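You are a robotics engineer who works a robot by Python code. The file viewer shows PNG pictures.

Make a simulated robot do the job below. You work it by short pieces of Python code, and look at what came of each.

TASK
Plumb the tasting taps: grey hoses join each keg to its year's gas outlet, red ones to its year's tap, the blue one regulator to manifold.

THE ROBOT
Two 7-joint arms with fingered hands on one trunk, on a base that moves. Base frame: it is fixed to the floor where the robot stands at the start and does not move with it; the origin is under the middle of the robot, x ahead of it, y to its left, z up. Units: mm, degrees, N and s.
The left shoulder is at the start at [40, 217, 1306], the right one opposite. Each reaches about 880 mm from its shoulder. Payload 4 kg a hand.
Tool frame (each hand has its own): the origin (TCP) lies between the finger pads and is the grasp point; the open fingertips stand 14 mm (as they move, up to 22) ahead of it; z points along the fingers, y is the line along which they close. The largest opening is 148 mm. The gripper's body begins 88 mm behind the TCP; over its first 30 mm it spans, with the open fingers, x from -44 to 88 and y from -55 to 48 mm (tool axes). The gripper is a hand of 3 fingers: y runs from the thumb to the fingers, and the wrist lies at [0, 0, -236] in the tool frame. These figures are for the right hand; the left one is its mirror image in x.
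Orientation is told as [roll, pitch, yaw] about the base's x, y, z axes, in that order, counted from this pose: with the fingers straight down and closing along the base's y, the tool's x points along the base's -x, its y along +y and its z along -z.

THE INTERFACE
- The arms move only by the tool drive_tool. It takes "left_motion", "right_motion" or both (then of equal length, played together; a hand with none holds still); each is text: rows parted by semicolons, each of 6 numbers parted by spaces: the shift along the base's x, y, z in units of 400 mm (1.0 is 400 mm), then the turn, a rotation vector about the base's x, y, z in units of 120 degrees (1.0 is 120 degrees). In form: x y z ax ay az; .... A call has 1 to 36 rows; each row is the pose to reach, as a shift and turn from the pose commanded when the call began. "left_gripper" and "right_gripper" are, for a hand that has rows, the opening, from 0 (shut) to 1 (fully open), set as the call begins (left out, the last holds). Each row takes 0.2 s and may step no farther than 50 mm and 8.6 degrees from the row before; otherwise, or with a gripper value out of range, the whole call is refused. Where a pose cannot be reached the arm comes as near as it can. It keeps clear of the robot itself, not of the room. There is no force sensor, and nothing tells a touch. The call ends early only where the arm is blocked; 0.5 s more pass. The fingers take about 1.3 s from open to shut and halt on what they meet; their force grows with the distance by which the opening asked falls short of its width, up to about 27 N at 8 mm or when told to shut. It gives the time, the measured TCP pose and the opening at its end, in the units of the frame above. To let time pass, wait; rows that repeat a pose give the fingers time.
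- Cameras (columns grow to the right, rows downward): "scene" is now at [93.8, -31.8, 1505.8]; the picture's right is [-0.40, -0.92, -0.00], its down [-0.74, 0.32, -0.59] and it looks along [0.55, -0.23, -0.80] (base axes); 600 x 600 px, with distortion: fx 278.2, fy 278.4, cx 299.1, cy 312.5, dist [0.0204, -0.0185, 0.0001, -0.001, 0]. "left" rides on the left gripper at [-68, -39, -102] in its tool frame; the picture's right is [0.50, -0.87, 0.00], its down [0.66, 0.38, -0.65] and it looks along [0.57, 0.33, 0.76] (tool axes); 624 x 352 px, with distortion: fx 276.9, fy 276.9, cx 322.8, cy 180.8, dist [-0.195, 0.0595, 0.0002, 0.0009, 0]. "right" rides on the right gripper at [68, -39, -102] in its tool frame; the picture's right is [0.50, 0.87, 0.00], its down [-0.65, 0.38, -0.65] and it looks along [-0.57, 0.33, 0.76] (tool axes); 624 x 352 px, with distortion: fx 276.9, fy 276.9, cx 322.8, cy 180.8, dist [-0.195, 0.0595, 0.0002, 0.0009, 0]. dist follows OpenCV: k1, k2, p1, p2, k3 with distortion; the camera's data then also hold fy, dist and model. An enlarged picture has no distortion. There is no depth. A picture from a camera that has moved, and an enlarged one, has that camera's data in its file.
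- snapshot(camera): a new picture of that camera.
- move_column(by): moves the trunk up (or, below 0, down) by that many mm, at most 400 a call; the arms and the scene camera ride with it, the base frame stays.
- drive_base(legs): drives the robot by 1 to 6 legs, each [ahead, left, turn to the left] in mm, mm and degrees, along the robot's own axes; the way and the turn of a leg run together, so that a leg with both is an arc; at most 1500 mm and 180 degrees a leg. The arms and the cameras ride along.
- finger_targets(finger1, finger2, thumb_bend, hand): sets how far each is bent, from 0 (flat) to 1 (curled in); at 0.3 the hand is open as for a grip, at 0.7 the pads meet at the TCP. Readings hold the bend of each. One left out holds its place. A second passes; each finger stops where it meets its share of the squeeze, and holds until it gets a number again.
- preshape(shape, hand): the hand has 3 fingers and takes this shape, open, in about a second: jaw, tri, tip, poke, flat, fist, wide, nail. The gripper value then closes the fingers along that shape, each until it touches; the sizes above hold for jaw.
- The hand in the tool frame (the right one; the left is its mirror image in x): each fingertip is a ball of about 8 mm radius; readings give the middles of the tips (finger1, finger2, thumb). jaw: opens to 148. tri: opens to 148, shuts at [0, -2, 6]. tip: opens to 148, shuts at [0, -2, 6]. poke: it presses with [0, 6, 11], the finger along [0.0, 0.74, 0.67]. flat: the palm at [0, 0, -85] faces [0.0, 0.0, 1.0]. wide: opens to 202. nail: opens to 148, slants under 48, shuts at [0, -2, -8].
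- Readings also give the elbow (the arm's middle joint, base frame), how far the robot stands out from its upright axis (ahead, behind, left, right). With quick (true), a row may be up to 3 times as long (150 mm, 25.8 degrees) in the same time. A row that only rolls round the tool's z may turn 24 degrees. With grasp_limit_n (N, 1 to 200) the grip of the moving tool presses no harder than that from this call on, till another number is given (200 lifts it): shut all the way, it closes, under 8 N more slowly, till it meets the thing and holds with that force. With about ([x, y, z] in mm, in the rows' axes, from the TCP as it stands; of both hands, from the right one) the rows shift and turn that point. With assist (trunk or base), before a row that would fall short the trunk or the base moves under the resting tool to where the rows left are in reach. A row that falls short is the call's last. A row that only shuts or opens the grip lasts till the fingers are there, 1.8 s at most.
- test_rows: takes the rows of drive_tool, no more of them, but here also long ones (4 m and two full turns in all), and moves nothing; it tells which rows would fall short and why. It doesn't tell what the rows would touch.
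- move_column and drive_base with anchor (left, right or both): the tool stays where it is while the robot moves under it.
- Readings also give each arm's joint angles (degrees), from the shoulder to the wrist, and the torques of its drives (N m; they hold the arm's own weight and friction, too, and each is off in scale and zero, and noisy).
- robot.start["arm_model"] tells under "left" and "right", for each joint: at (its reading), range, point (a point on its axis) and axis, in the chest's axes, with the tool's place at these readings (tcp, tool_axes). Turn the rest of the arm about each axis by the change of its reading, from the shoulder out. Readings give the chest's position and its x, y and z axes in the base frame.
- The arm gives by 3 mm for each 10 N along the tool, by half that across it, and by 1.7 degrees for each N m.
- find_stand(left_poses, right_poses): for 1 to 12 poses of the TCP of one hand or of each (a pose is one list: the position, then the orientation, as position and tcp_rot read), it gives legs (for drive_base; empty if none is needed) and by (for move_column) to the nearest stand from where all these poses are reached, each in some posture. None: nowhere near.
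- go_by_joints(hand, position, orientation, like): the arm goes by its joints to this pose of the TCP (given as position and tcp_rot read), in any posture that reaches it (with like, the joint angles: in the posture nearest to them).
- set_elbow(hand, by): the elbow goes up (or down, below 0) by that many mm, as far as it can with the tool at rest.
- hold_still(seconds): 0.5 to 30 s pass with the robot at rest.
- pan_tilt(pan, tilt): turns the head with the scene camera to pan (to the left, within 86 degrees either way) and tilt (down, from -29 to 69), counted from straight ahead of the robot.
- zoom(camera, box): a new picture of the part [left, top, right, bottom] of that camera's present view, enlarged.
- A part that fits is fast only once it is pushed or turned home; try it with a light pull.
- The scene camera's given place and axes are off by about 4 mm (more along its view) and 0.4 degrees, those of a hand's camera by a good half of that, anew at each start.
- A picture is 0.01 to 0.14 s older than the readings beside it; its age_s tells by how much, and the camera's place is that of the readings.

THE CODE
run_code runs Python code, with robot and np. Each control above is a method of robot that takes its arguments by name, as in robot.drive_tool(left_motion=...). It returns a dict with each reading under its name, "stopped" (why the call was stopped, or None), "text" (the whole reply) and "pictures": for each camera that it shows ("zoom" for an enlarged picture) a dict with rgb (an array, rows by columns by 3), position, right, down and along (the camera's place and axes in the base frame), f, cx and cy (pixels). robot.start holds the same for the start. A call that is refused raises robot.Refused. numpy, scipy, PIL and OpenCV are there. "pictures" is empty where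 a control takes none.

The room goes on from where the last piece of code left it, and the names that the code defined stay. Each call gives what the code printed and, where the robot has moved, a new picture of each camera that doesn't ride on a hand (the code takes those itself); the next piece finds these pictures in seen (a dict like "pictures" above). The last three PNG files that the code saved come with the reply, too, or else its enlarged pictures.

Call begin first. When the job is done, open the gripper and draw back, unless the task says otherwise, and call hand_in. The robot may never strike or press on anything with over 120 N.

Request:
begin()

```text
The code runs in /workdir/runs/start0.
t: 0.0
left_position: [452.3, -9.2, 1285.1]
left_tcp_rot: [0.1, 0.1, -0.1]
left_finger_gap: 147.6
left_shape: jaw
left_bend: [0.3, 0.3, 0.3]
left_fingertips: [[-71.0, 41.1, 5.9], [70.5, 41.3, 6.2], [0.3, -81.8, 6.1]]
left_joint angles: [116.2, 10.5, -87.0, 86.2, -107.1, 122.6, -54.0]
left_joint torques: [15.42, 1.27, 6.45, -1.41, 0.1, 0.3, 0.28]
left_elbow: [364.5, 253.5, 1468.0]
right_position: [312.3, -367.7, 1261.2]
right_tcp_rot: [0.1, 0.0, -0.1]
right_finger_gap: 147.8
right_shape: jaw
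right_bend: [0.3, 0.3, 0.3]
right_fingertips: [[71.2, 41.5, 6.9], [-71.2, 41.9, 6.0], [0.3, -82.1, 5.5]]
right_joint angles: [1.9, 130.1, 9.5, 124.5, -77.4, 91.0, 95.5]
right_joint torques: [6.18, 10.88, 4.55, -2.53, 0.2, -0.07, 0.08]
right_elbow: [60.1, -493.6, 1543.3]
trunk travel left (down, up): [-475.0, 31.0]
robot x, y, heading: [-0.7, 1.7, 0.0]
stands out: [547.0, 276.0, 312.0, 576.0]
chest position: [4.1, -3.1, 1305.0]
chest axes: [[1.0, 0.0, -0.0036], [0.0, 1.0, 0.0016], [0.0036, -0.0016, 1.0]]
head pan, tilt: [-23.3, 53.3]
at 0 s; pictures: scene
```

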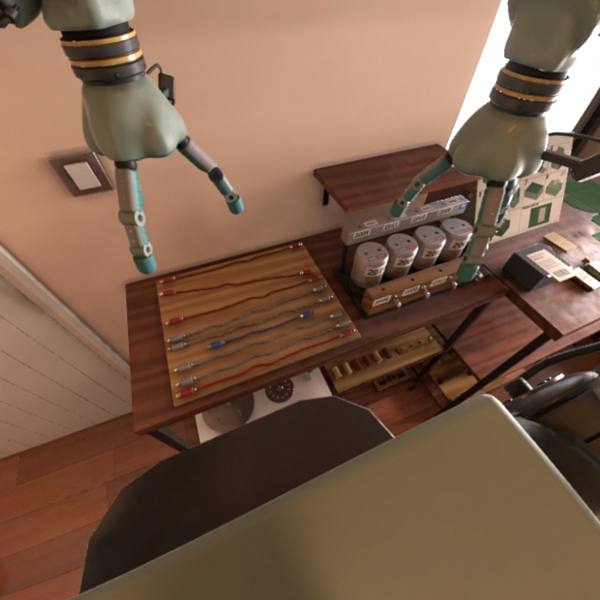

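```python
import numpy as np, time
from PIL import Image
print(robot.start.keys())
print(robot.start['arm_model'])
r=robot.zoom(camera='scene', box=[330,170,500,340])
Image.fromarray(r['pictures']['zoom']['rgb']).save('z1.png')
print({k:v for k,v in r['pictures']['zoom'].items() if k!='rgb'}, r['pictures']['zoom']['rgb'].shape)
r=robot.zoom(camera='scene', box=[145,205,365,425])
Image.fromarray(r['pictures']['zoom']['rgb']).save('z2.png')
print(r['text'])
```

```text
dict_keys(['stopped', 'text', 't', 'left_position', 'left_tcp_rot', 'left_finger_gap', 'left_shape', 'left_bend', 'left_fingertips', 'left_joint angles', 'left_joint torques', 'left_elbow', 'right_position', 'right_tcp_rot', 'right_finger_gap', 'right_shape', 'right_bend', 'right_fingertips', 'right_joint angles', 'right_joint torques', 'right_elbow', 'trunk travel left (down, up)', 'robot x, y, heading', 'stands out', 'chest position', 'chest axes', 'head pan, tilt', 'pictures', 'arm_model'])
{'left': {'at': [116.23, 10.49, -86.99, 86.22, -107.06, 122.63, -54.0], 'range': [[-66.0, 170.0], [-23.0, 147.0], [-147.0, 147.0], [2.0, 144.0], [-164.0, 164.0], [-164.0, 164.0], [-172.0, 172.0]], 'point': [[35.4, 148.5, 0.7], [35.4, 218.7, 0.6], [131.8, 238.7, 48.5], [361.1, 255.9, 164.3], [404.8, 177.3, 191.2], [442.0, -5.4, 221.0], [442.3, -5.6, 166.0]], 'axis': [[0.0, -1.0, 0.0016], [-0.4452, 0.0014, 0.8954], [-0.8805, -0.1827, -0.4374], [0.4531, -0.0531, -0.8899], [-0.1971, 0.9676, -0.1581], [0.506, 0.7019, 0.5013], [-0.0061, 0.0028, 1.0]], 'slides': [False, False, False, False, False, False, False], 'tcp': [443.5, -6.1, -14.6], 'tool_axes': [[-1.0, 0.0001, -0.0061], [0.0001, 1.0, -0.0028], [0.0061, -0.0028, -1.0]]}, 'right': {'at': [1.9, 130.1, 9.51, 124.51, -77.42, 90.98, 95.47], 'range': [[-66.0, 170.0], [-23.0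, 147.0], [-147.0, 147.0], [2.0, 144.0], [-164.0, 164.0], [-164.0, 164.0], [-172.0, 172.0]], 'point': [[35.4, -144.3, 1.2], [35.4, -214.5, 1.3], [32.8, -298.2, 72.0], [56.2, -490.2, 241.7], [145.4, -461.1, 239.9], [300.6, -362.7, 196.1], [301.0, -362.8, 141.1]], 'axis': [[0.0, -1.0, 0.0016], [-0.9993, -0.0001, -0.0367], [-0.0237, -0.7639, 0.6449], [-0.1929, 0.6364, 0.7468], [0.8218, 0.5207, -0.2315], [-0.0785, 0.8614, -0.5018], [0.0079, -0.0012, -1.0]], 'slides': [False, False, False, False, False, False, False], 'tcp': [302.4, -363.0, -39.5], 'tool_axes': [[-1.0, 0.0001, -0.0079], [0.0001, 1.0, -0.0012], [0.0079, -0.0012, -1.0]]}}
{'position': array([  93.8,  -31.8, 1505.8]), 'right': array([-3.950e-01, -9.187e-01, -1.000e-04]), 'down': array([-0.7392,  0.3178, -0.5938]), 'along': array([ 0.5455, -0.2345, -0.8046]), 'f': 984.2, 'cx': -109.4, 'cy': 502.4, 'age_s': 0.041} (600, 600, 3)
2.74 times; it has an f, cx and cy of its own
at 0 s; pictures: z1.png, z2.png
```

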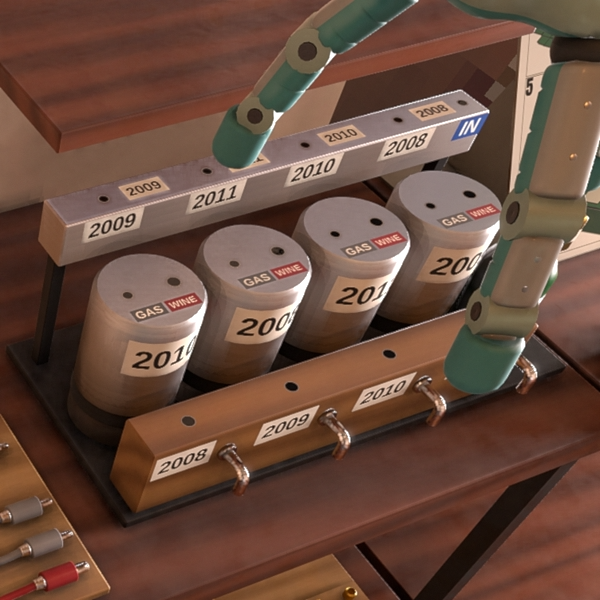

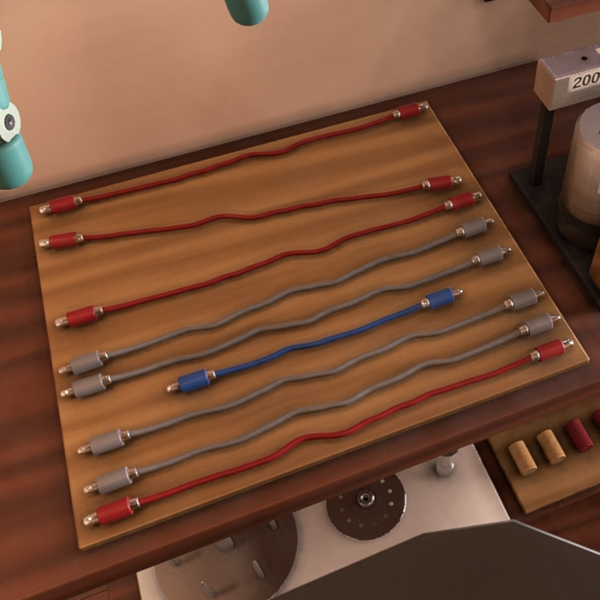

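```python
for c in ['left','right']:
    r=robot.snapshot(camera=c)
    p=r['pictures'][c]
    print({k:v for k,v in p.items() if k!='rgb'})
    Image.fromarray(p['rgb']).save(c+'.png')
print(r['text'])
print({k:v for k,v in robot.start['pictures']['scene'].items() if k!='rgb'})
import os; print(os.getcwd(), os.listdir('.'))
```

```text
{'position': array([ 520.8,  -49.1, 1387. ]), 'right': array([-0.5012, -0.8653,  0.0011]), 'down': array([-0.6539,  0.3796,  0.6545]), 'along': array([-0.5669,  0.3273, -0.756 ]), 'f': 276.9, 'cx': 322.8, 'cy': 180.8, 'fy': 276.9, 'dist': array([-0.195 ,  0.0595,  0.0002,  0.0009,  0.    ]), 'model': 'radial', 'age_s': 0.046}
{'position': array([ 244. , -406.5, 1362.8]), 'right': array([-5.00e-01,  8.66e-01,  8.00e-04]), 'down': array([0.6541, 0.3771, 0.6557]), 'along': array([ 0.5675,  0.3284, -0.7551]), 'f': 276.9, 'cx': 322.8, 'cy': 180.8, 'fy': 276.9, 'dist': array([-0.195 ,  0.0595,  0.0002,  0.0009,  0.    ]), 'model': 'radial', 'age_s': 0.047}
taken
{'position': array([  93.8,  -31.8, 1505.8]), 'right': array([-3.950e-01, -9.187e-01, -1.000e-04]), 'down': array([-0.7392,  0.3178, -0.5938]), 'along': array([ 0.5455, -0.2345, -0.8046]), 'f': 278.2, 'cx': 299.1, 'cy': 312.5, 'fy': 278.4, 'dist': array([ 0.0204, -0.0185,  0.0001, -0.001 ,  0.    ]), 'model': 'radial', 'age_s': 0.041}
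/workdir/runs/start0 ['now.json', '.link', '.new', '.mark', '.shown', 'z1.png', 'printed.txt', 'left.png', 'pics', 'z2.png', 'right.png']
at 0 s; pictures: left.png, right.png
```

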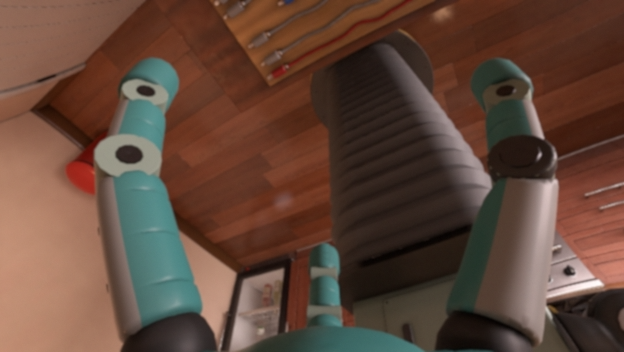

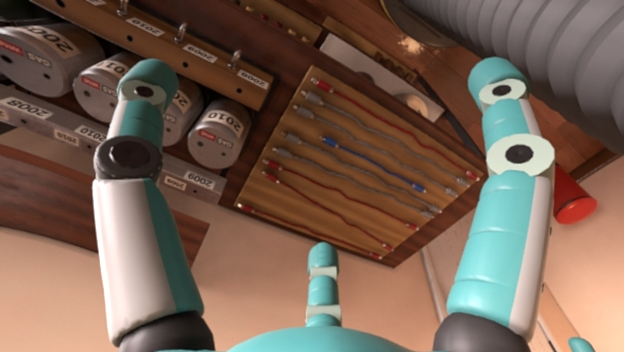

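```python
lib = r'''
import numpy as np, cv2, time, pickle
from PIL import Image, ImageDraw
from scipy.spatial.transform import Rotation as Rot
np.set_printoptions(precision=2, suppress=True, linewidth=160)
R0=np.diag([-1.,1,-1])
def rpy2R(rpy): return Rot.from_euler('xyz',rpy,degrees=True).as_matrix()@R0
def R2rpy(R): return Rot.from_matrix(R@R0).as_euler('xyz',degrees=True)
def unit(v):
    v=np.array(v,float); return v/np.linalg.norm(v)
def camR(p):
    M=np.array([p['right'],p['down'],p['along']],float)
    u,s,vt=np.linalg.svd(M); return u@vt
def camK(p): return np.array([[p['f'],0,p['cx']],[0,p.get('fy',p['f']),p['cy']],[0,0,1.]])
def camD(p): return np.array(p.get('dist',np.zeros(5)),float)
def ray(p,uv):
    n=cv2.undistortPointsIter(np.array([[uv]],float),camK(p),camD(p),None,None,(3,50,1e-9))[0,0]
    return np.array(p['position'],float), unit(camR(p).T@np.array([n[0],n[1],1.]))
def proj(p,X):
    X=np.atleast_2d(np.array(X,float)); Y=(X-np.array(p['position']))@camR(p).T
    uv=cv2.projectPoints(Y,np.zeros(3),np.zeros(3),camK(p),camD(p))[0][:,0]
    return uv if len(uv)>1 else uv[0]
def onz(p,uv,z):
    o,d=ray(p,uv); return o+d*(z-o[2])/d[2]
def tri(obs):
    A=np.zeros((3,3));b=np.zeros(3);rs=[ray(p,uv) for p,uv in obs]
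    for o,d in rs:
        M=np.eye(3)-np.outer(d,d);A+=M;b+=M@o
    X=np.linalg.solve(A,b)
    return X,np.array([np.linalg.norm(np.cross(X-o,d)) for o,d in rs])
def save(p,name,scale=1):
    im=Image.fromarray(p['rgb'] if isinstance(p,dict) else p)
    if scale!=1: im=im.resize((int(im.width*scale),int(im.height*scale)),Image.BICUBIC)
    im.save(name)
'''
open('lib.py','w').write(lib); exec(lib)
def snap(c,name=None):
    p=robot.snapshot(camera=c)['pictures'][c]
    if name: save(p,name)
    return p
def zoom(c,box,name=None):
    p=robot.zoom(camera=c,box=[float(b) for b in box])['pictures']['zoom']
    if name: save(p,name)
    return p
Z1=zoom('scene',[330,170,500,340]); Z2=zoom('scene',[145,205,365,425]); PR=snap('right')
for a,b in [((29,206),(380,261)),((428,100),(234,207)),((590,361),(311,66)),((80,548),(482,178))]:
    print(tri([(Z2,a),(PR,b)]))
ZR=zoom('right',[0,0,280,280],'zr.png')
print(ZR['rgb'].shape)
```

```text
(array([818.95, 141.98, 868.05]), array([2.77, 2.77]))
(array([ 805.84, -349.22,  870.3 ]), array([2.65, 2.65]))
(array([ 393.07, -344.36,  854.87]), array([2.18, 2.18]))
(array([403.69, 149.81, 864.18]), array([6.05, 6.05]))
(350, 624, 3)
at 0 s; pictures: zr.png
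```

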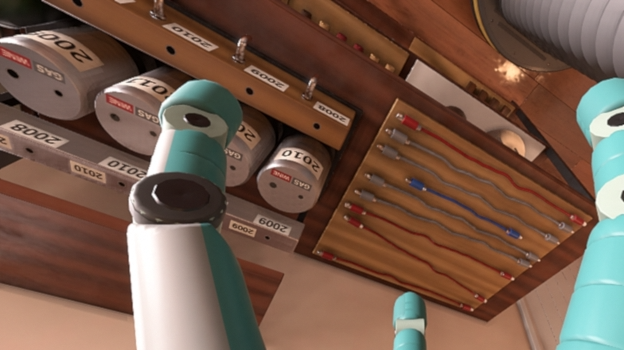

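```python
lib2 = r'''
S={}
def upd(r):
    for k,v in r.items():
        if k not in('pictures','text'): S[k]=v
    S['text']=r.get('text')
    if r.get('stopped'): print('STOPPED:',r['stopped'])
    return r
def pose(h): return np.array(S[h+'_position'],float), rpy2R(S[h+'_tcp_rot'])
def rows_for(p0,R0_,wps,step=40,astep=7.5):
    rows=[];p,R=p0,R0_
    for (p1,R1) in wps:
        p1=np.array(p1,float)
        rv=Rot.from_matrix(R1@R.T).as_rotvec()
        n=int(max(1,np.ceil(np.linalg.norm(p1-p)/step),np.ceil(np.degrees(np.linalg.norm(rv))/astep)))
        for i in range(1,n+1):
            rows.append((p+(p1-p)*i/n,Rot.from_rotvec(rv*i/n).as_matrix()@R))
        p,R=p1,R1
    return rows
def rowtxt(p0,R0_,rows):
    out=[];prev=np.zeros(3)
    for p,R in rows:
        rv=Rot.from_matrix(R@R0_.T).as_rotvec()
        a=np.linalg.norm(rv)
        if a>1e-6:
            alt=rv*(a-2*np.pi)/a
            if np.linalg.norm(alt-prev)<np.linalg.norm(rv-prev): rv=alt
        prev=rv
        out.append(' '.join('%.5f'%x for x in list((p-p0)/400)+list(np.degrees(rv)/120)))
    return '; '.join(out)
def path(h,wps,grip=None,step=40,astep=7.5,verbose=True,**kw):
    p0,R0_=pose(h)
    rows=rows_for(p0,R0_,wps,step,astep)
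    first=True
    while rows:
        ch,rows=rows[:30],rows[30:]
        a={h+'_motion':rowtxt(p0,R0_,ch)}
        if first and grip is not None: a[h+'_gripper']=float(grip)
        a.update(kw); first=False
        r=upd(robot.drive_tool(**a))
        p0,R0_=ch[-1]
        if r.get('stopped'): break
    p,R=pose(h)
    e=p-np.array(wps[-1][0]); ea=np.degrees(Rot.from_matrix(R@wps[-1][1].T).magnitude())
    if verbose or np.linalg.norm(e)>3: print(h,'at',p,'rpy',np.array(S[h+'_tcp_rot']),'err',e,round(ea,1),'gap',S[h+'_finger_gap'])
    return r
def move(h,p=None,R=None,**kw):
    pc,Rc=pose(h)
    if p is None: p=pc
    if R is None: R=Rc
    R=np.array(R,float)
    if R.shape==(3,): R=rpy2R(R)
    return path(h,[(np.array(p,float),R)],**kw)
def rel(h,d,rv=(0,0,0),n=None,grip=None,step=40,**kw):
    d=np.array(d,float);rv=np.array(rv,float)
    if n is None: n=int(max(1,np.ceil(np.linalg.norm(d)/step),np.ceil(np.linalg.norm(rv)/7.5)))
    a={h+'_motion':'; '.join(' '.join('%.6f'%x for x in list(d*i/n/400)+list(rv*i/n/120)) for i in range(1,n+1))}
    if grip is not None: a[h+'_gripper']=float(grip)
    a.update(kw)
    return upd(robot.drive_tool(**a))
def test(h,wps):
    p0,R0_=pose(h)
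    wps=[(np.array(p,float),R) for p,R in wps]
    r=robot.test_rows(**{h+'_motion':rowtxt(p0,R0_,wps)})
    return r['text']
def st(h):
    print(h,np.array(S[h+'_position']),np.array(S[h+'_tcp_rot']),'gap',S[h+'_finger_gap'],'q',S[h+'_joint angles'],'elbow',S[h+'_elbow'])
'''
open('lib2.py','w').write(lib2); exec(lib2)
upd(robot.start)
move('right',[250,-480,1330],[0,0,0])
r=upd(robot.pan_tilt(pan=-45,tilt=40)); print(r['text'])
P1=r['pictures']['scene']
print(onz(Z1,(125,526),860),onz(Z1,(7,345),860),onz(Z1,(565,365),860))
```

```text
right at [ 246.7 -477.2 1329.2] rpy [ 0.2  0.  -0.1] err [-3.3  2.8 -0.8] 0.2 gap 147.8
t: 3.5
left_position: [452.4, -8.8, 1284.9]
left_tcp_rot: [0.2, 0.1, -0.1]
left_finger_gap: 147.6
left_shape: jaw
left_bend: [0.3, 0.3, 0.3]
left_fingertips: [[-71.0, 41.1, 5.9], [70.5, 41.3, 6.2], [0.3, -81.8, 6.1]]
left_joint angles: [116.2, 10.5, -87.1, 86.1, -107.0, 122.7, -54.2]
left_joint torques: [15.8, 2.13, 6.35, -0.97, 0.04, 0.29, 0.21]
left_elbow: [364.5, 253.5, 1468.0]
right_position: [246.8, -477.0, 1329.4]
right_tcp_rot: [0.2, 0.0, -0.1]
right_finger_gap: 147.8
right_shape: jaw
right_bend: [0.3, 0.3, 0.3]
right_fingertips: [[71.2, 41.5, 6.9], [-71.2, 41.9, 6.0], [0.3, -82.1, 5.5]]
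right_joint angles: [24.4, 133.9, -13.0, 110.8, -82.8, 110.5, 60.6]
right_joint torques: [1.6, 11.91, 4.7, -2.44, 0.19, -0.05, 0.09]
right_elbow: [-36.4, -482.6, 1540.7]
trunk travel left (down, up): [-475.0, 31.0]
robot x, y, heading: [-0.7, 1.7, 0.0]
stands out: [547.0, 276.0, 312.0, 569.0]
chest position: [4.9, -3.6, 1304.5]
chest axes: [[1.0, 0.0, -0.0031], [0.0, 1.0, 0.0018], [0.0031, -0.0018, 1.0]]
head pan, tilt: [-44.9, 39.9]
Traceback (most recent call last):
  File "code4", line 73, in <module>
    P1=r['pictures']['scene']
       ~~~~~~~~~~~~~^^^^^^^^^
KeyError: 'scene'
at 3 s; pictures: scene
```

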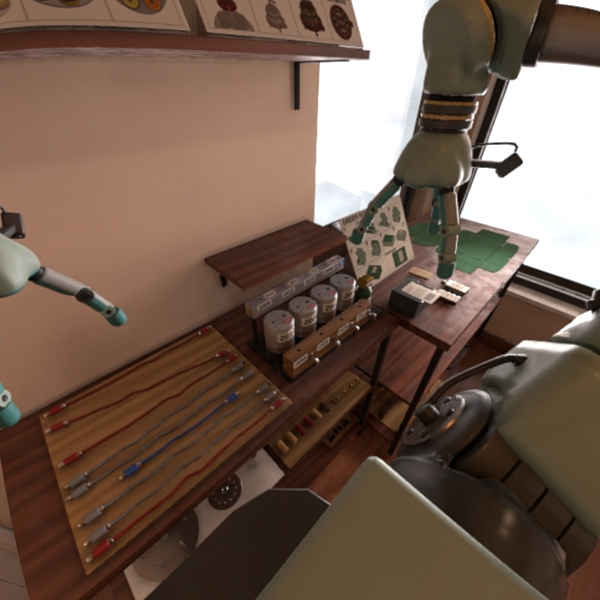

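```python
P1=snap('scene')
print(onz(Z1,(125,526),860),onz(Z1,(7,345),860),onz(Z1,(565,365),860))
Z3=zoom('scene',[235,235,395,395],'z3.png')
Z4=zoom('scene',[310,245,390,325],'z4.png')
```

```text
[ 435.86 -383.27  860.  ] [ 655.3  -390.32  860.  ] [ 432.09 -844.57  860.  ]
at 3 s; pictures: z3.png, z4.png
```

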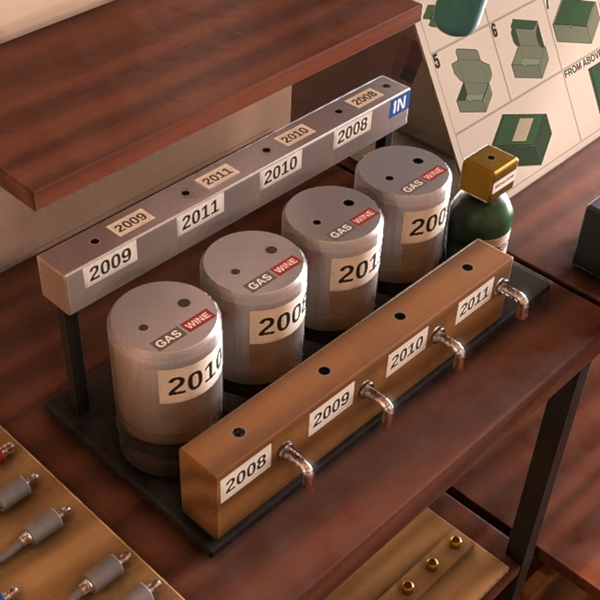

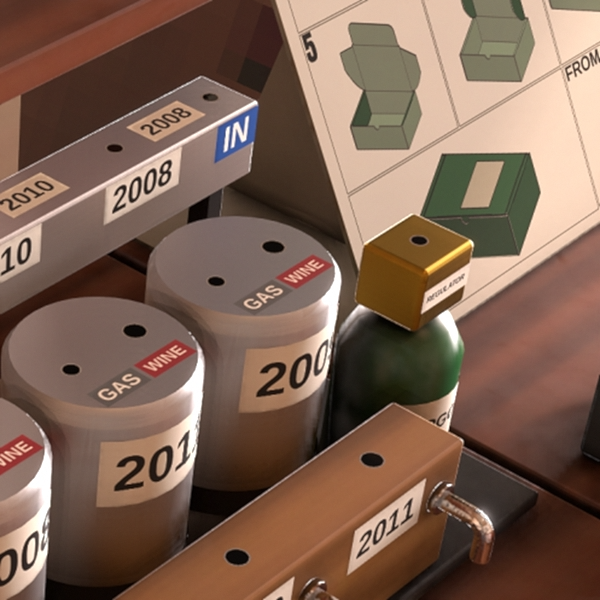

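```python
upd(robot.pan_tilt(pan=-85,tilt=55)); A=snap('scene')
upd(robot.pan_tilt(pan=85,tilt=55)); B=snap('scene')
upd(robot.pan_tilt(pan=0,tilt=5)); C=snap('scene')
upd(robot.pan_tilt(pan=-45,tilt=0)); D=snap('scene')
save(np.vstack([np.hstack([B['rgb'],A['rgb']]),np.hstack([C['rgb'],D['rgb']])]),'a.png')
upd(robot.pan_tilt(pan=0,tilt=35))
```

```text
at 13 s; pictures: scene, a.png
```

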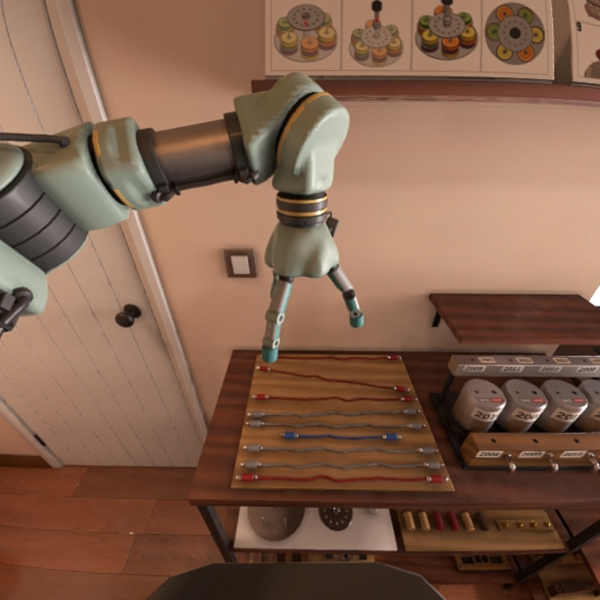

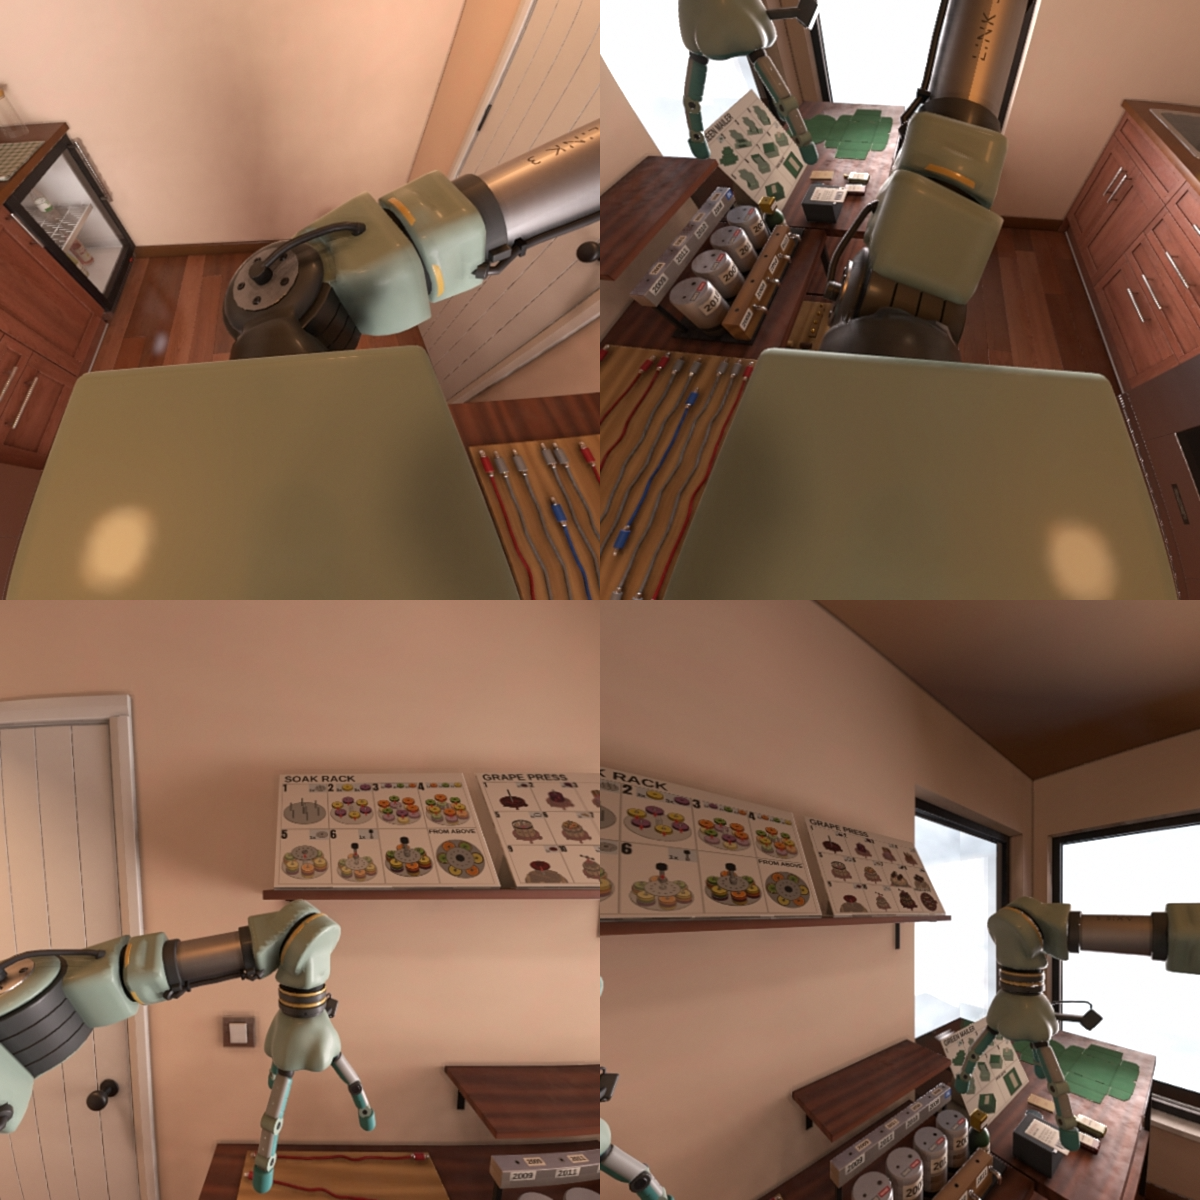

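```python
def grip(h,g,n=1,**kw):
    a={h+'_motion':'; '.join(['0 0 0 0 0 0']*n),h+'_gripper':float(g)}; a.update(kw)
    return upd(robot.drive_tool(**a))
def zoomat(c,X,half,name=None,p=None):
    if p is None: p=snap(c)
    uv=proj(p,X)
    if c=='scene': box=[uv[0]-half,uv[1]-half,uv[0]+half,uv[1]+half]
    else: box=[uv[0]-half*624/352,uv[1]-half,uv[0]+half*624/352,uv[1]+half]
    W,H=(600,600) if c=='scene' else (624,352)
    dx=max(0,-box[0])-max(0,box[2]-W); dy=max(0,-box[1])-max(0,box[3]-H)
    box=[box[0]+dx,box[1]+dy,box[2]+dx,box[3]+dy]
    return zoom(c,box,name)
ims=[];hs=[]
for sh in ['jaw','tip','nail']:
    upd(robot.preshape(shape=sh,hand='left'))
    row=[];hr=[]
    for g in [0.2,0.0]:
        grip('left',g,3)
        print(sh,g,S['left_finger_gap'],S['left_bend'],S['left_fingertips'])
        z=zoomat('scene',pose('left')[0]+[0,0,40],60); row.append(cv2.resize(z['rgb'],(400,400)))
        hr.append(snap('left')['rgb'])
    ims.append(np.vstack(row)); hs.append(np.hstack(hr))
save(np.hstack(ims),'a.png'); save(np.vstack(hs),'b.png')
```

```text
jaw 0.2 29.5 [0.62, 0.62, 0.62] [[-20.0, 10.7, 5.4], [20.0, 11.7, 5.3], [0.5, -22.8, 5.9]]
jaw 0.0 0.0 [0.71, 0.71, 0.7] [[-5.0, 3.1, 6.4], [5.3, 3.3, 6.1], [1.0, -4.5, 6.1]]
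tip 0.2 29.7 [0.62, 0.62, 0.62] [[-20.1, 11.5, 6.5], [19.6, 10.7, 5.8], [0.1, -22.9, 6.4]]
tip 0.0 0.0 [0.71, 0.71, 0.7] [[-5.3, 3.7, 5.9], [5.3, 2.0, 6.2], [-0.7, -4.7, 5.2]]
nail 0.2 29.3 [0.67, 0.67, 0.55] [[-19.9, 10.8, -7.5], [20.4, 11.8, -7.9], [-0.3, -22.7, -8.2]]
nail 0.0 0.2 [0.75, 0.75, 0.64] [[-5.7, 2.1, -8.7], [4.7, 3.1, -7.8], [0.3, -7.1, -9.5]]
at 32 s; pictures: scene, a.png, b.png
```

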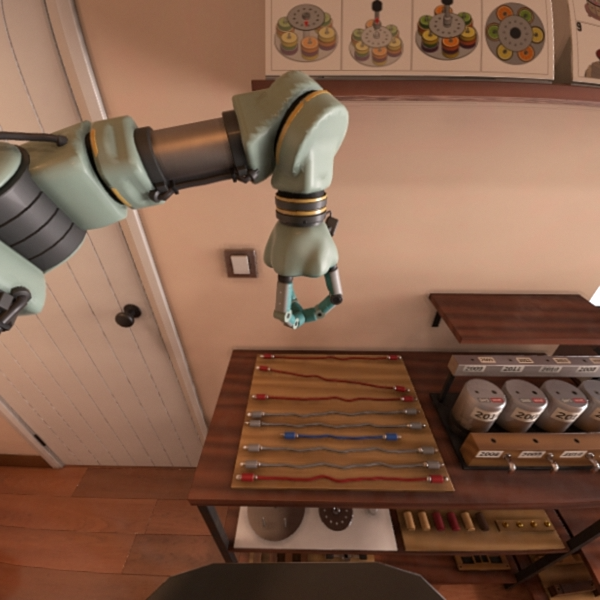

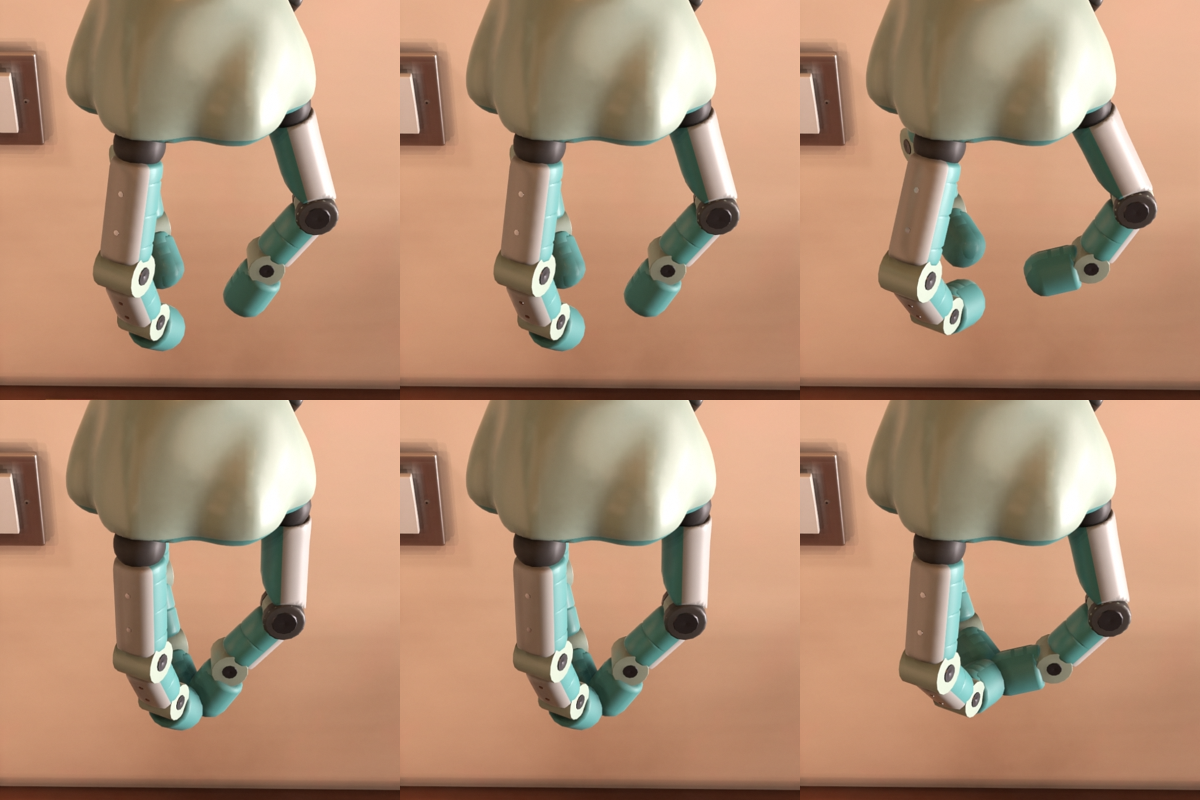

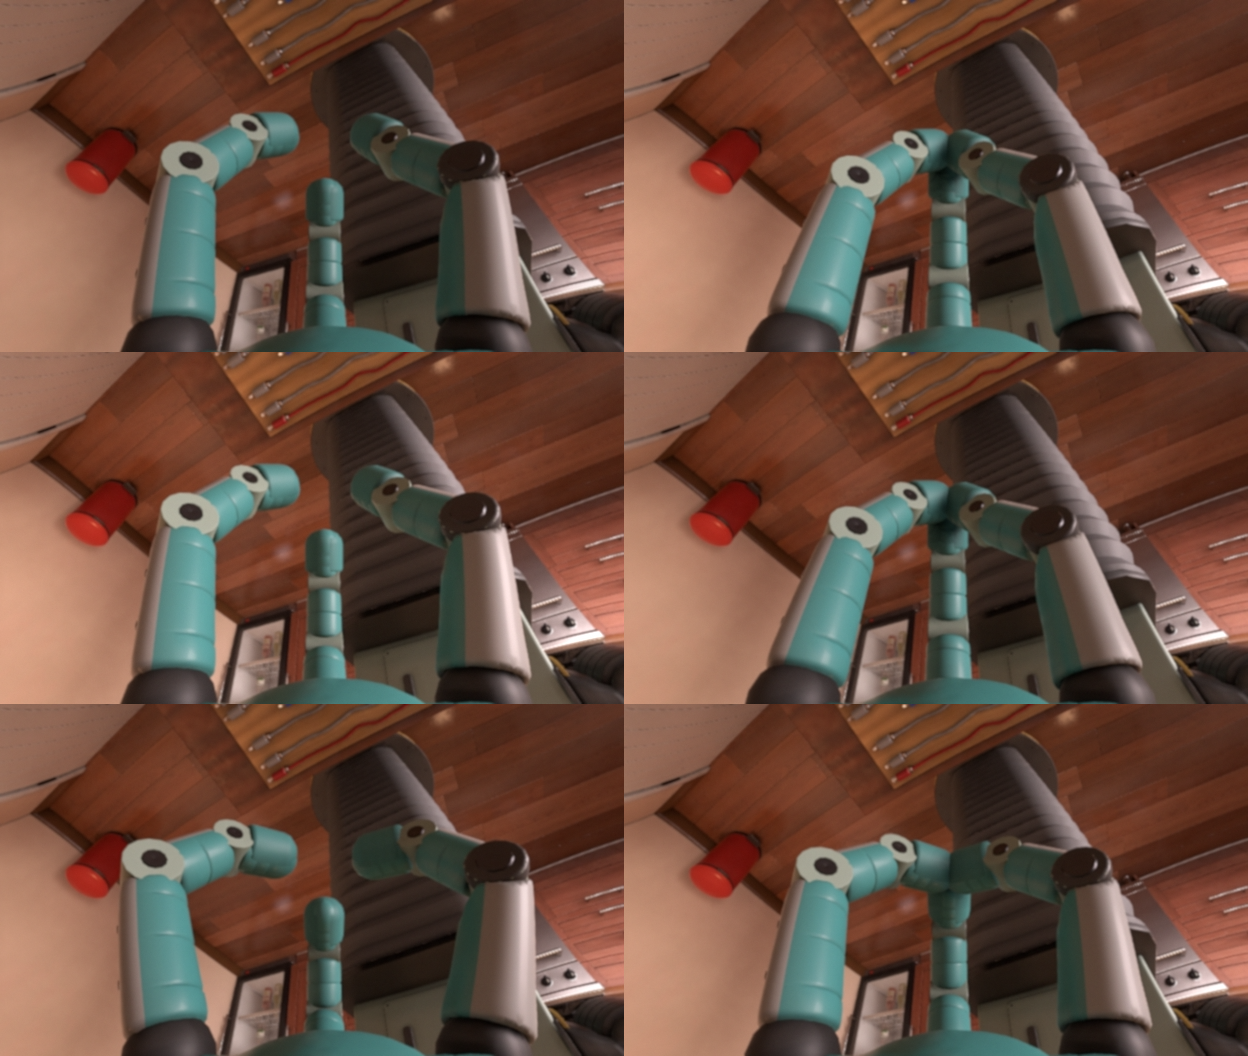

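```python
upd(robot.preshape(shape='jaw',hand='left'))
upd(robot.pan_tilt(pan=-20,tilt=45))
B0=zoomat('scene',[600,-100,865],125); B0r=zoomat('scene',[550,-600,1000],85); F0=snap('scene')
save(B0,'a.png')
r=upd(robot.drive_base(legs=[[0,-550,0]])); print(r['text'])
upd(robot.pan_tilt(pan=0,tilt=40))
F1=snap('scene')
B1r=zoomat('scene',[550,-600,1000],125,'b.png')
```

```text
t: 38.1
left_position: [451.3, -571.8, 1287.1]
left_tcp_rot: [0.2, 0.0, 0.0]
left_finger_gap: 147.1
left_shape: jaw
left_bend: [0.3, 0.3, 0.3]
left_fingertips: [[-71.0, 41.0, 6.2], [71.4, 40.7, 5.2], [0.0, -82.9, 5.9]]
left_joint angles: [116.4, 10.6, -87.0, 86.4, -106.9, 122.8, -54.1]
left_joint torques: [15.71, 2.15, 6.49, -0.87, 0.1, 0.25, 0.08]
left_elbow: [364.9, -309.3, 1470.7]
right_position: [247.2, -1040.7, 1330.2]
right_tcp_rot: [0.3, 0.0, 0.1]
right_finger_gap: 147.8
right_shape: jaw
right_bend: [0.3, 0.3, 0.3]
right_fingertips: [[71.2, 41.5, 6.9], [-71.2, 41.9, 6.0], [0.3, -82.1, 5.5]]
right_joint angles: [24.5, 133.9, -13.0, 110.7, -82.8, 110.5, 60.5]
right_joint torques: [1.88, 12.21, 4.94, -2.47, 0.28, -0.08, 0.07]
right_elbow: [-33.1, -1047.8, 1543.8]
trunk travel left (down, up): [-475.0, 31.0]
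robot x, y, heading: [3.7, -560.4, -0.2]
stands out: [546.0, 276.0, 311.0, 570.0]
chest position: [4.2, -565.3, 1303.6]
chest axes: [[1.0, 0.0004, -0.0031], [-0.0004, 1.0, 0.0027], [0.0031, -0.0027, 1.0]]
head pan, tilt: [-19.9, 44.9]
at 39 s; pictures: scene, a.png, b.png
```

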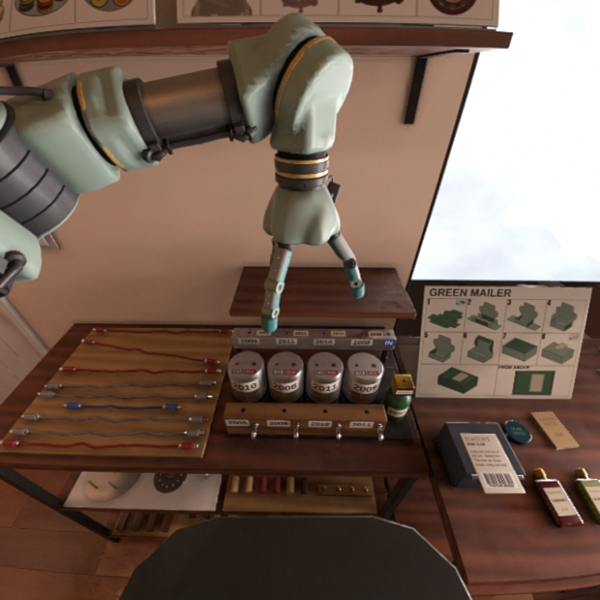

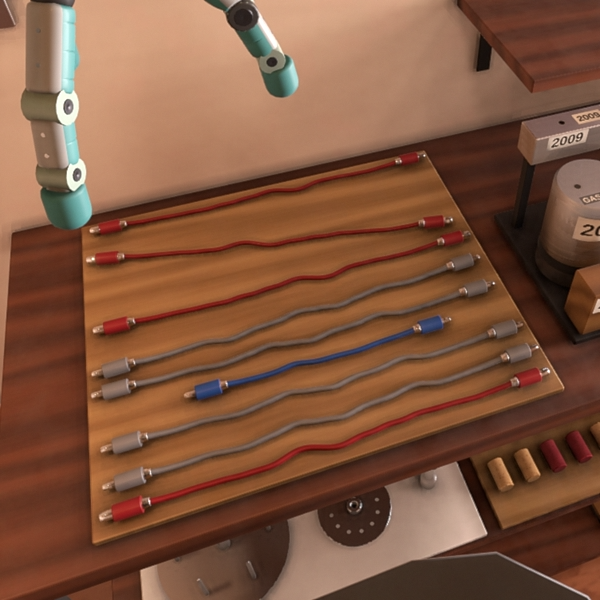

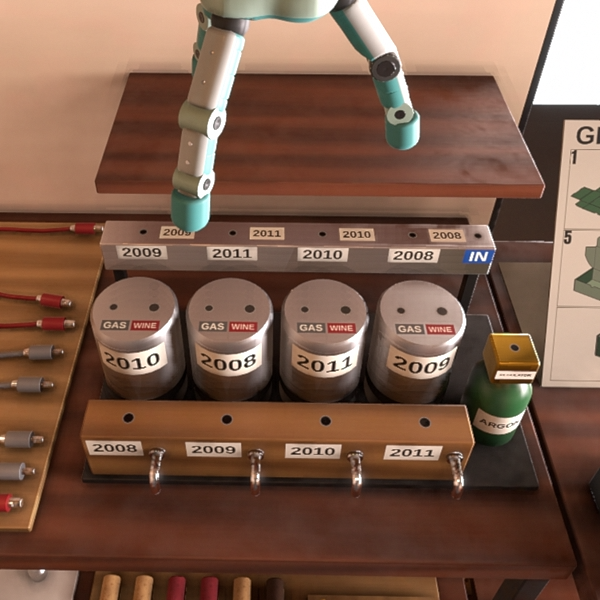

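```python
pts={'M2009':((95,241),(143,232)),'M2011':((185.5,193),(231.5,233)),'M2010':((266,150),(321,234)),'M2008':((338.5,111.5),(411,235)),'MIN':((386,86),(478,235.5)),
'G2010':((143.5,327.5),(114,307)),'W2010':((184,303),(154.5,307.5)),'G2008':((235,271.5),(209,308)),'W2008':((270.5,250),(250,308.5)),
'G2011':((317,222),(304.5,309.5)),'W2011':((348,203),(346,310)),'G2009':((389,178),(401.5,310.5)),'W2009':((417.5,160.5),(443,311)),
'T2008':((238.5,432.5),(129,418)),'T2009':((324,371),(227,419.5)),'T2010':((400,316.5),(326,421)),'T2011':((468,267.5),(425,422.5)),'REG':((491.5,157),(514.5,348))}
H0={}
for k,(a,b) in pts.items():
    X,e=tri([(Z3,a),(B1r,b)]);H0[k]=X;print(k,X,e)
print('shelf',tri([(Z3,(34,194)),(B1r,(95,181))]),tri([(Z3,(34,211)),(B1r,(97,193))]),tri([(Z3,(421,6)),(B1r,(545,185))]))
print('plate',tri([(Z3,(211,551)),(B1r,(79,478))]),tri([(Z3,(550,283)),(B1r,(540,484))]))
print('manif',tri([(Z3,(70,285)),(B1r,(101,245))]),tri([(Z3,(37,256)),(B1r,(107,221))]))
print('tapblock',tri([(Z3,(216,479)),(B1r,(80,437))]),tri([(Z3,(179,447)),(B1r,(88,400))]))
print('board', tri([(B0,(565,391)),(B1r,(31,531))]), tri([(B0,(424,150)),(B1r,(101,224))]))
```

```text
M2009 [ 617.06 -436.82 1032.95] [1.53 1.53]
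M2011 [ 615.2  -529.88 1033.18] [1.5 1.5]
M2010 [ 614.06 -623.59 1032.88] [1.59 1.59]
M2008 [ 612.66 -717.55 1032.7 ] [1.59 1.59]
MIN [ 614.1  -788.31 1030.54] [1.63 1.63]
G2010 [ 538.2  -416.03 1006.93] [1.55 1.55]
W2010 [ 537.71 -455.99 1006.72] [1.54 1.54]
G2008 [ 537.07 -509.73 1006.88] [1.65 1.65]
W2008 [ 537.17 -550.06 1005.99] [1.67 1.67]
G2011 [ 534.96 -603.57 1007.23] [1.73 1.73]
W2011 [ 535.93 -644.49 1005.44] [1.85 1.85]
G2009 [ 535.14 -698.92 1005.57] [1.83 1.83]
W2009 [ 535.03 -739.72 1005.06] [1.93 1.93]
T2008 [ 457.41 -434.69  941.3 ] [1.84 1.84]
T2009 [ 455.69 -528.46  941.47] [1.81 1.81]
T2010 [ 454.2  -622.76  941.18] [1.74 1.74]
T2011 [ 452.15 -716.46  941.96] [1.72 1.72]
REG [ 495.56 -799.93  999.43] [2.03 2.03]
shelf (array([ 626.13, -394.61, 1094.13]), array([0.63, 0.63])) (array([ 627.6 , -393.71, 1077.99]), array([1.44, 1.44])) (array([ 625.83, -846.53, 1089.22]), array([1.07, 1.07]))
plate (array([ 431.83, -380.21,  873.74]), array([1.63, 1.63])) (array([ 428.66, -837.92,  867.16]), array([1.35, 1.35]))
manif (array([ 598.53, -395.34, 1027.75]), array([1.75, 1.75])) (array([ 635.9 , -395.31, 1030.9 ]), array([1.4, 1.4]))
tapblock (array([ 437.48, -392.04,  941.62]), array([1.56, 1.56])) (array([ 475.86, -392.19,  943.69]), array([2.38, 2.38]))
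board (array([ 386.13, -341.51,  859.77]), array([0.72, 0.72])) (array([ 785.04, -338.27,  884.5 ]), array([1.45, 1.45]))
at 39 s; pictures: none, as the robot has not moved
```

```python
t0=time.time()
FT={}
ims=[]
for b in [0.3,0.45,0.55,0.6,0.65,0.7,0.8,0.9,1.0,0.0]:
    upd(robot.finger_targets(thumb_bend=b,hand='left'))
    upd(robot.hold_still(seconds=0.5))
    FT[b]=S['left_fingertips'][2]; print(b,S['left_bend'],S['left_fingertips'])
    if b in(0.3,0.65,0.8,0.9,1.0,0.0):
        z=zoomat('scene',pose('left')[0]+[0,-20,50],70); ims.append(cv2.resize(z['rgb'],(400,400))); FT[('z',b)]=z
PL0=pose('left')
save(np.vstack([np.hstack(ims[:3]),np.hstack(ims[3:])]),'a.png')
upd(robot.preshape(shape='jaw',hand='left'))
print(time.time()-t0, S['t'])
print(test('right',[([400,-800,1250],rpy2R([0,0,-15])),([450,-700,1170],rpy2R([0,0,-30]))]))
print(test('left',[([400,-300,1280],rpy2R([0,0,-60])),([450,-200,1250],rpy2R([0,0,-150]))]))
```

```text
0.3 [0.3, 0.3, 0.3] [[-71.0, 41.0, 6.2], [71.4, 40.7, 5.2], [0.0, -82.9, 5.9]]
0.45 [0.3, 0.3, 0.4] [[-71.0, 41.0, 6.2], [71.4, 40.7, 5.2], [-0.5, -53.2, 5.0]]
0.55 [0.3, 0.3, 0.55] [[-71.0, 41.0, 6.2], [71.4, 40.7, 5.2], [0.8, -34.4, 5.6]]
0.6 [0.3, 0.3, 0.6] [[-71.0, 41.0, 6.2], [71.4, 40.7, 5.2], [-0.6, -26.0, 4.9]]
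0.65 [0.3, 0.3, 0.65] [[-71.0, 41.0, 6.2], [71.4, 40.7, 5.2], [-0.7, -18.1, 4.7]]
0.7 [0.3, 0.3, 0.7] [[-71.0, 41.0, 6.2], [71.4, 40.7, 5.2], [0.3, -7.8, 6.0]]
0.8 [0.3, 0.3, 0.8] [[-71.0, 41.0, 6.2], [71.4, 40.7, 5.2], [0.4, 8.3, -5.1]]
0.9 [0.3, 0.3, 0.95] [[-71.0, 41.0, 6.2], [71.4, 40.7, 5.2], [0.4, 21.6, -25.6]]
1.0 [0.3, 0.3, 1.0] [[-71.0, 41.0, 6.2], [71.4, 40.7, 5.2], [0.1, 27.7, -43.4]]
0.0 [0.3, 0.3, 0.32] [[-71.0, 41.0, 6.2], [71.4, 40.7, 5.2], [0.9, -95.3, -3.7]]
28.687429904937744 56.6
every row is in reach
right fingertips at the last pose, as now bent (base frame): [[409.0, -629.0, 1163.0], [532.0, -700.0, 1163.0], [409.0, -771.0, 1163.0]]
left hand would fall short: row 2 (row 2: joint 7 at its end (1 is at the shoulder); short by 72.0 mm and 55.0 degrees; another posture of the arm reaches the last pose; with assist the robot looks for a place from which the rows are in reach)
left fingertips at the last pose, as now bent (base frame): [[410.0, -271.0, 1244.0], [533.0, -200.0, 1244.0], [410.0, -129.0, 1244.0]]
at 57 s; pictures: scene, a.png
```

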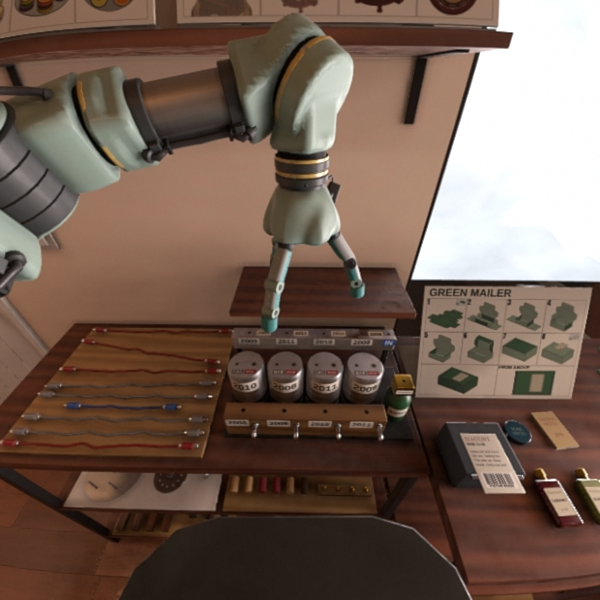

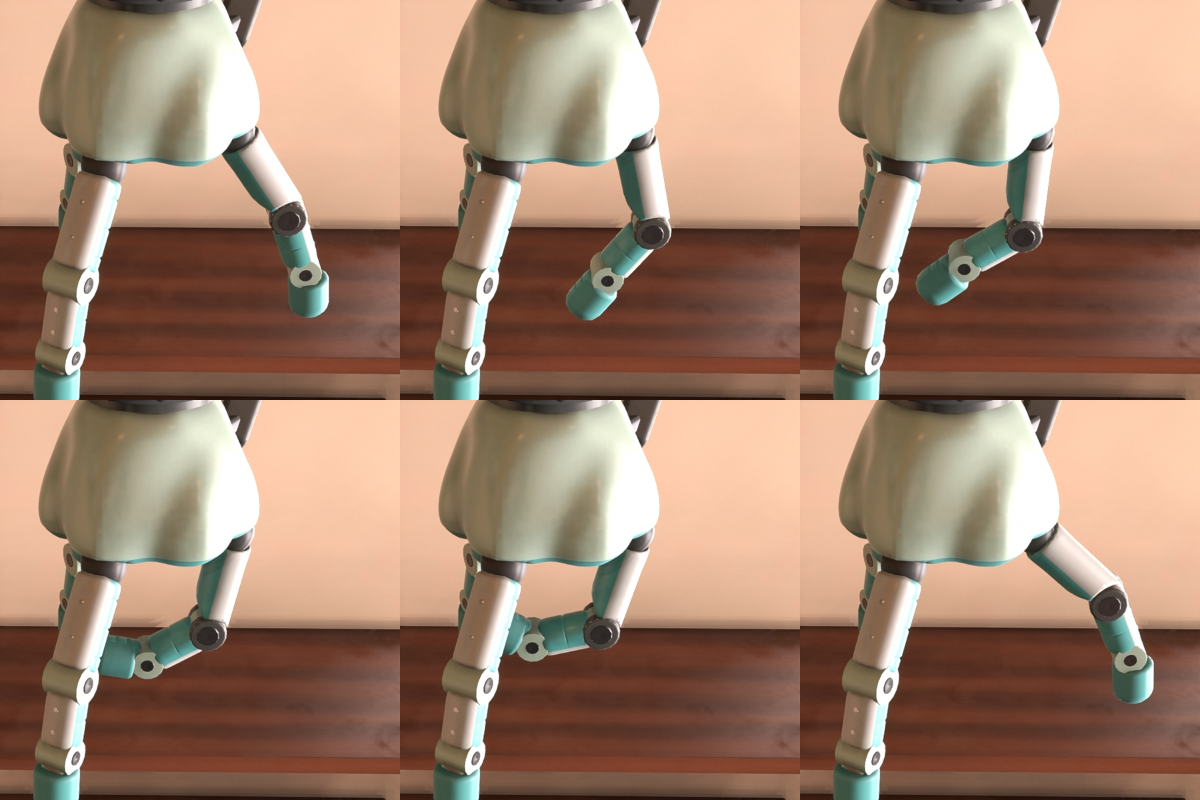

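```python
move('left',[400,-280,1280],[0,0,-20])
path('right',[(np.array([380,-800,1260]),rpy2R([0,0,-15])),(np.array([460,-600,1170]),rpy2R([0,0,-30]))])
st('right')
t0=time.time()
p=snap('right','a.png'); print(time.time()-t0)
z=zoomat('right',H0['G2011'],30,'b.png',p=p); print(time.time()-t0)
print({k:v for k,v in z.items() if k!='rgb'}); print(proj(z,H0['G2011']))
```

```text
left at [ 402.3 -278.5 1281.1] rpy [ -0.2   0.1 -20. ] err [2.3 1.5 1.1] 0.2 gap 146.9
right at [ 420.8 -688.9 1208.7] rpy [  0.    0.2 -23.5] err [-39.2 -88.9  38.7] 6.5 gap 147.8
right [ 420.8 -688.9 1208.7] [  0.    0.2 -23.5] gap 147.8 q [-65.8, 146.2, 85.3, 112.8, -103.7, 110.0, 156.3] elbow [330.4, -954.3, 1435.5]
1.6001837253570557
2.713998556137085
{'position': array([ 344.4, -696.8, 1312.2]), 'right': array([-0.11,  0.99,  0.  ]), 'down': array([0.75, 0.08, 0.65]), 'along': array([ 0.65,  0.08, -0.76]), 'f': 1547.2, 'cx': 2.0, 'cy': 380.8, 'age_s': 0.032}
[302.94 180.33]
at 63 s; pictures: scene, a.png, b.png
```

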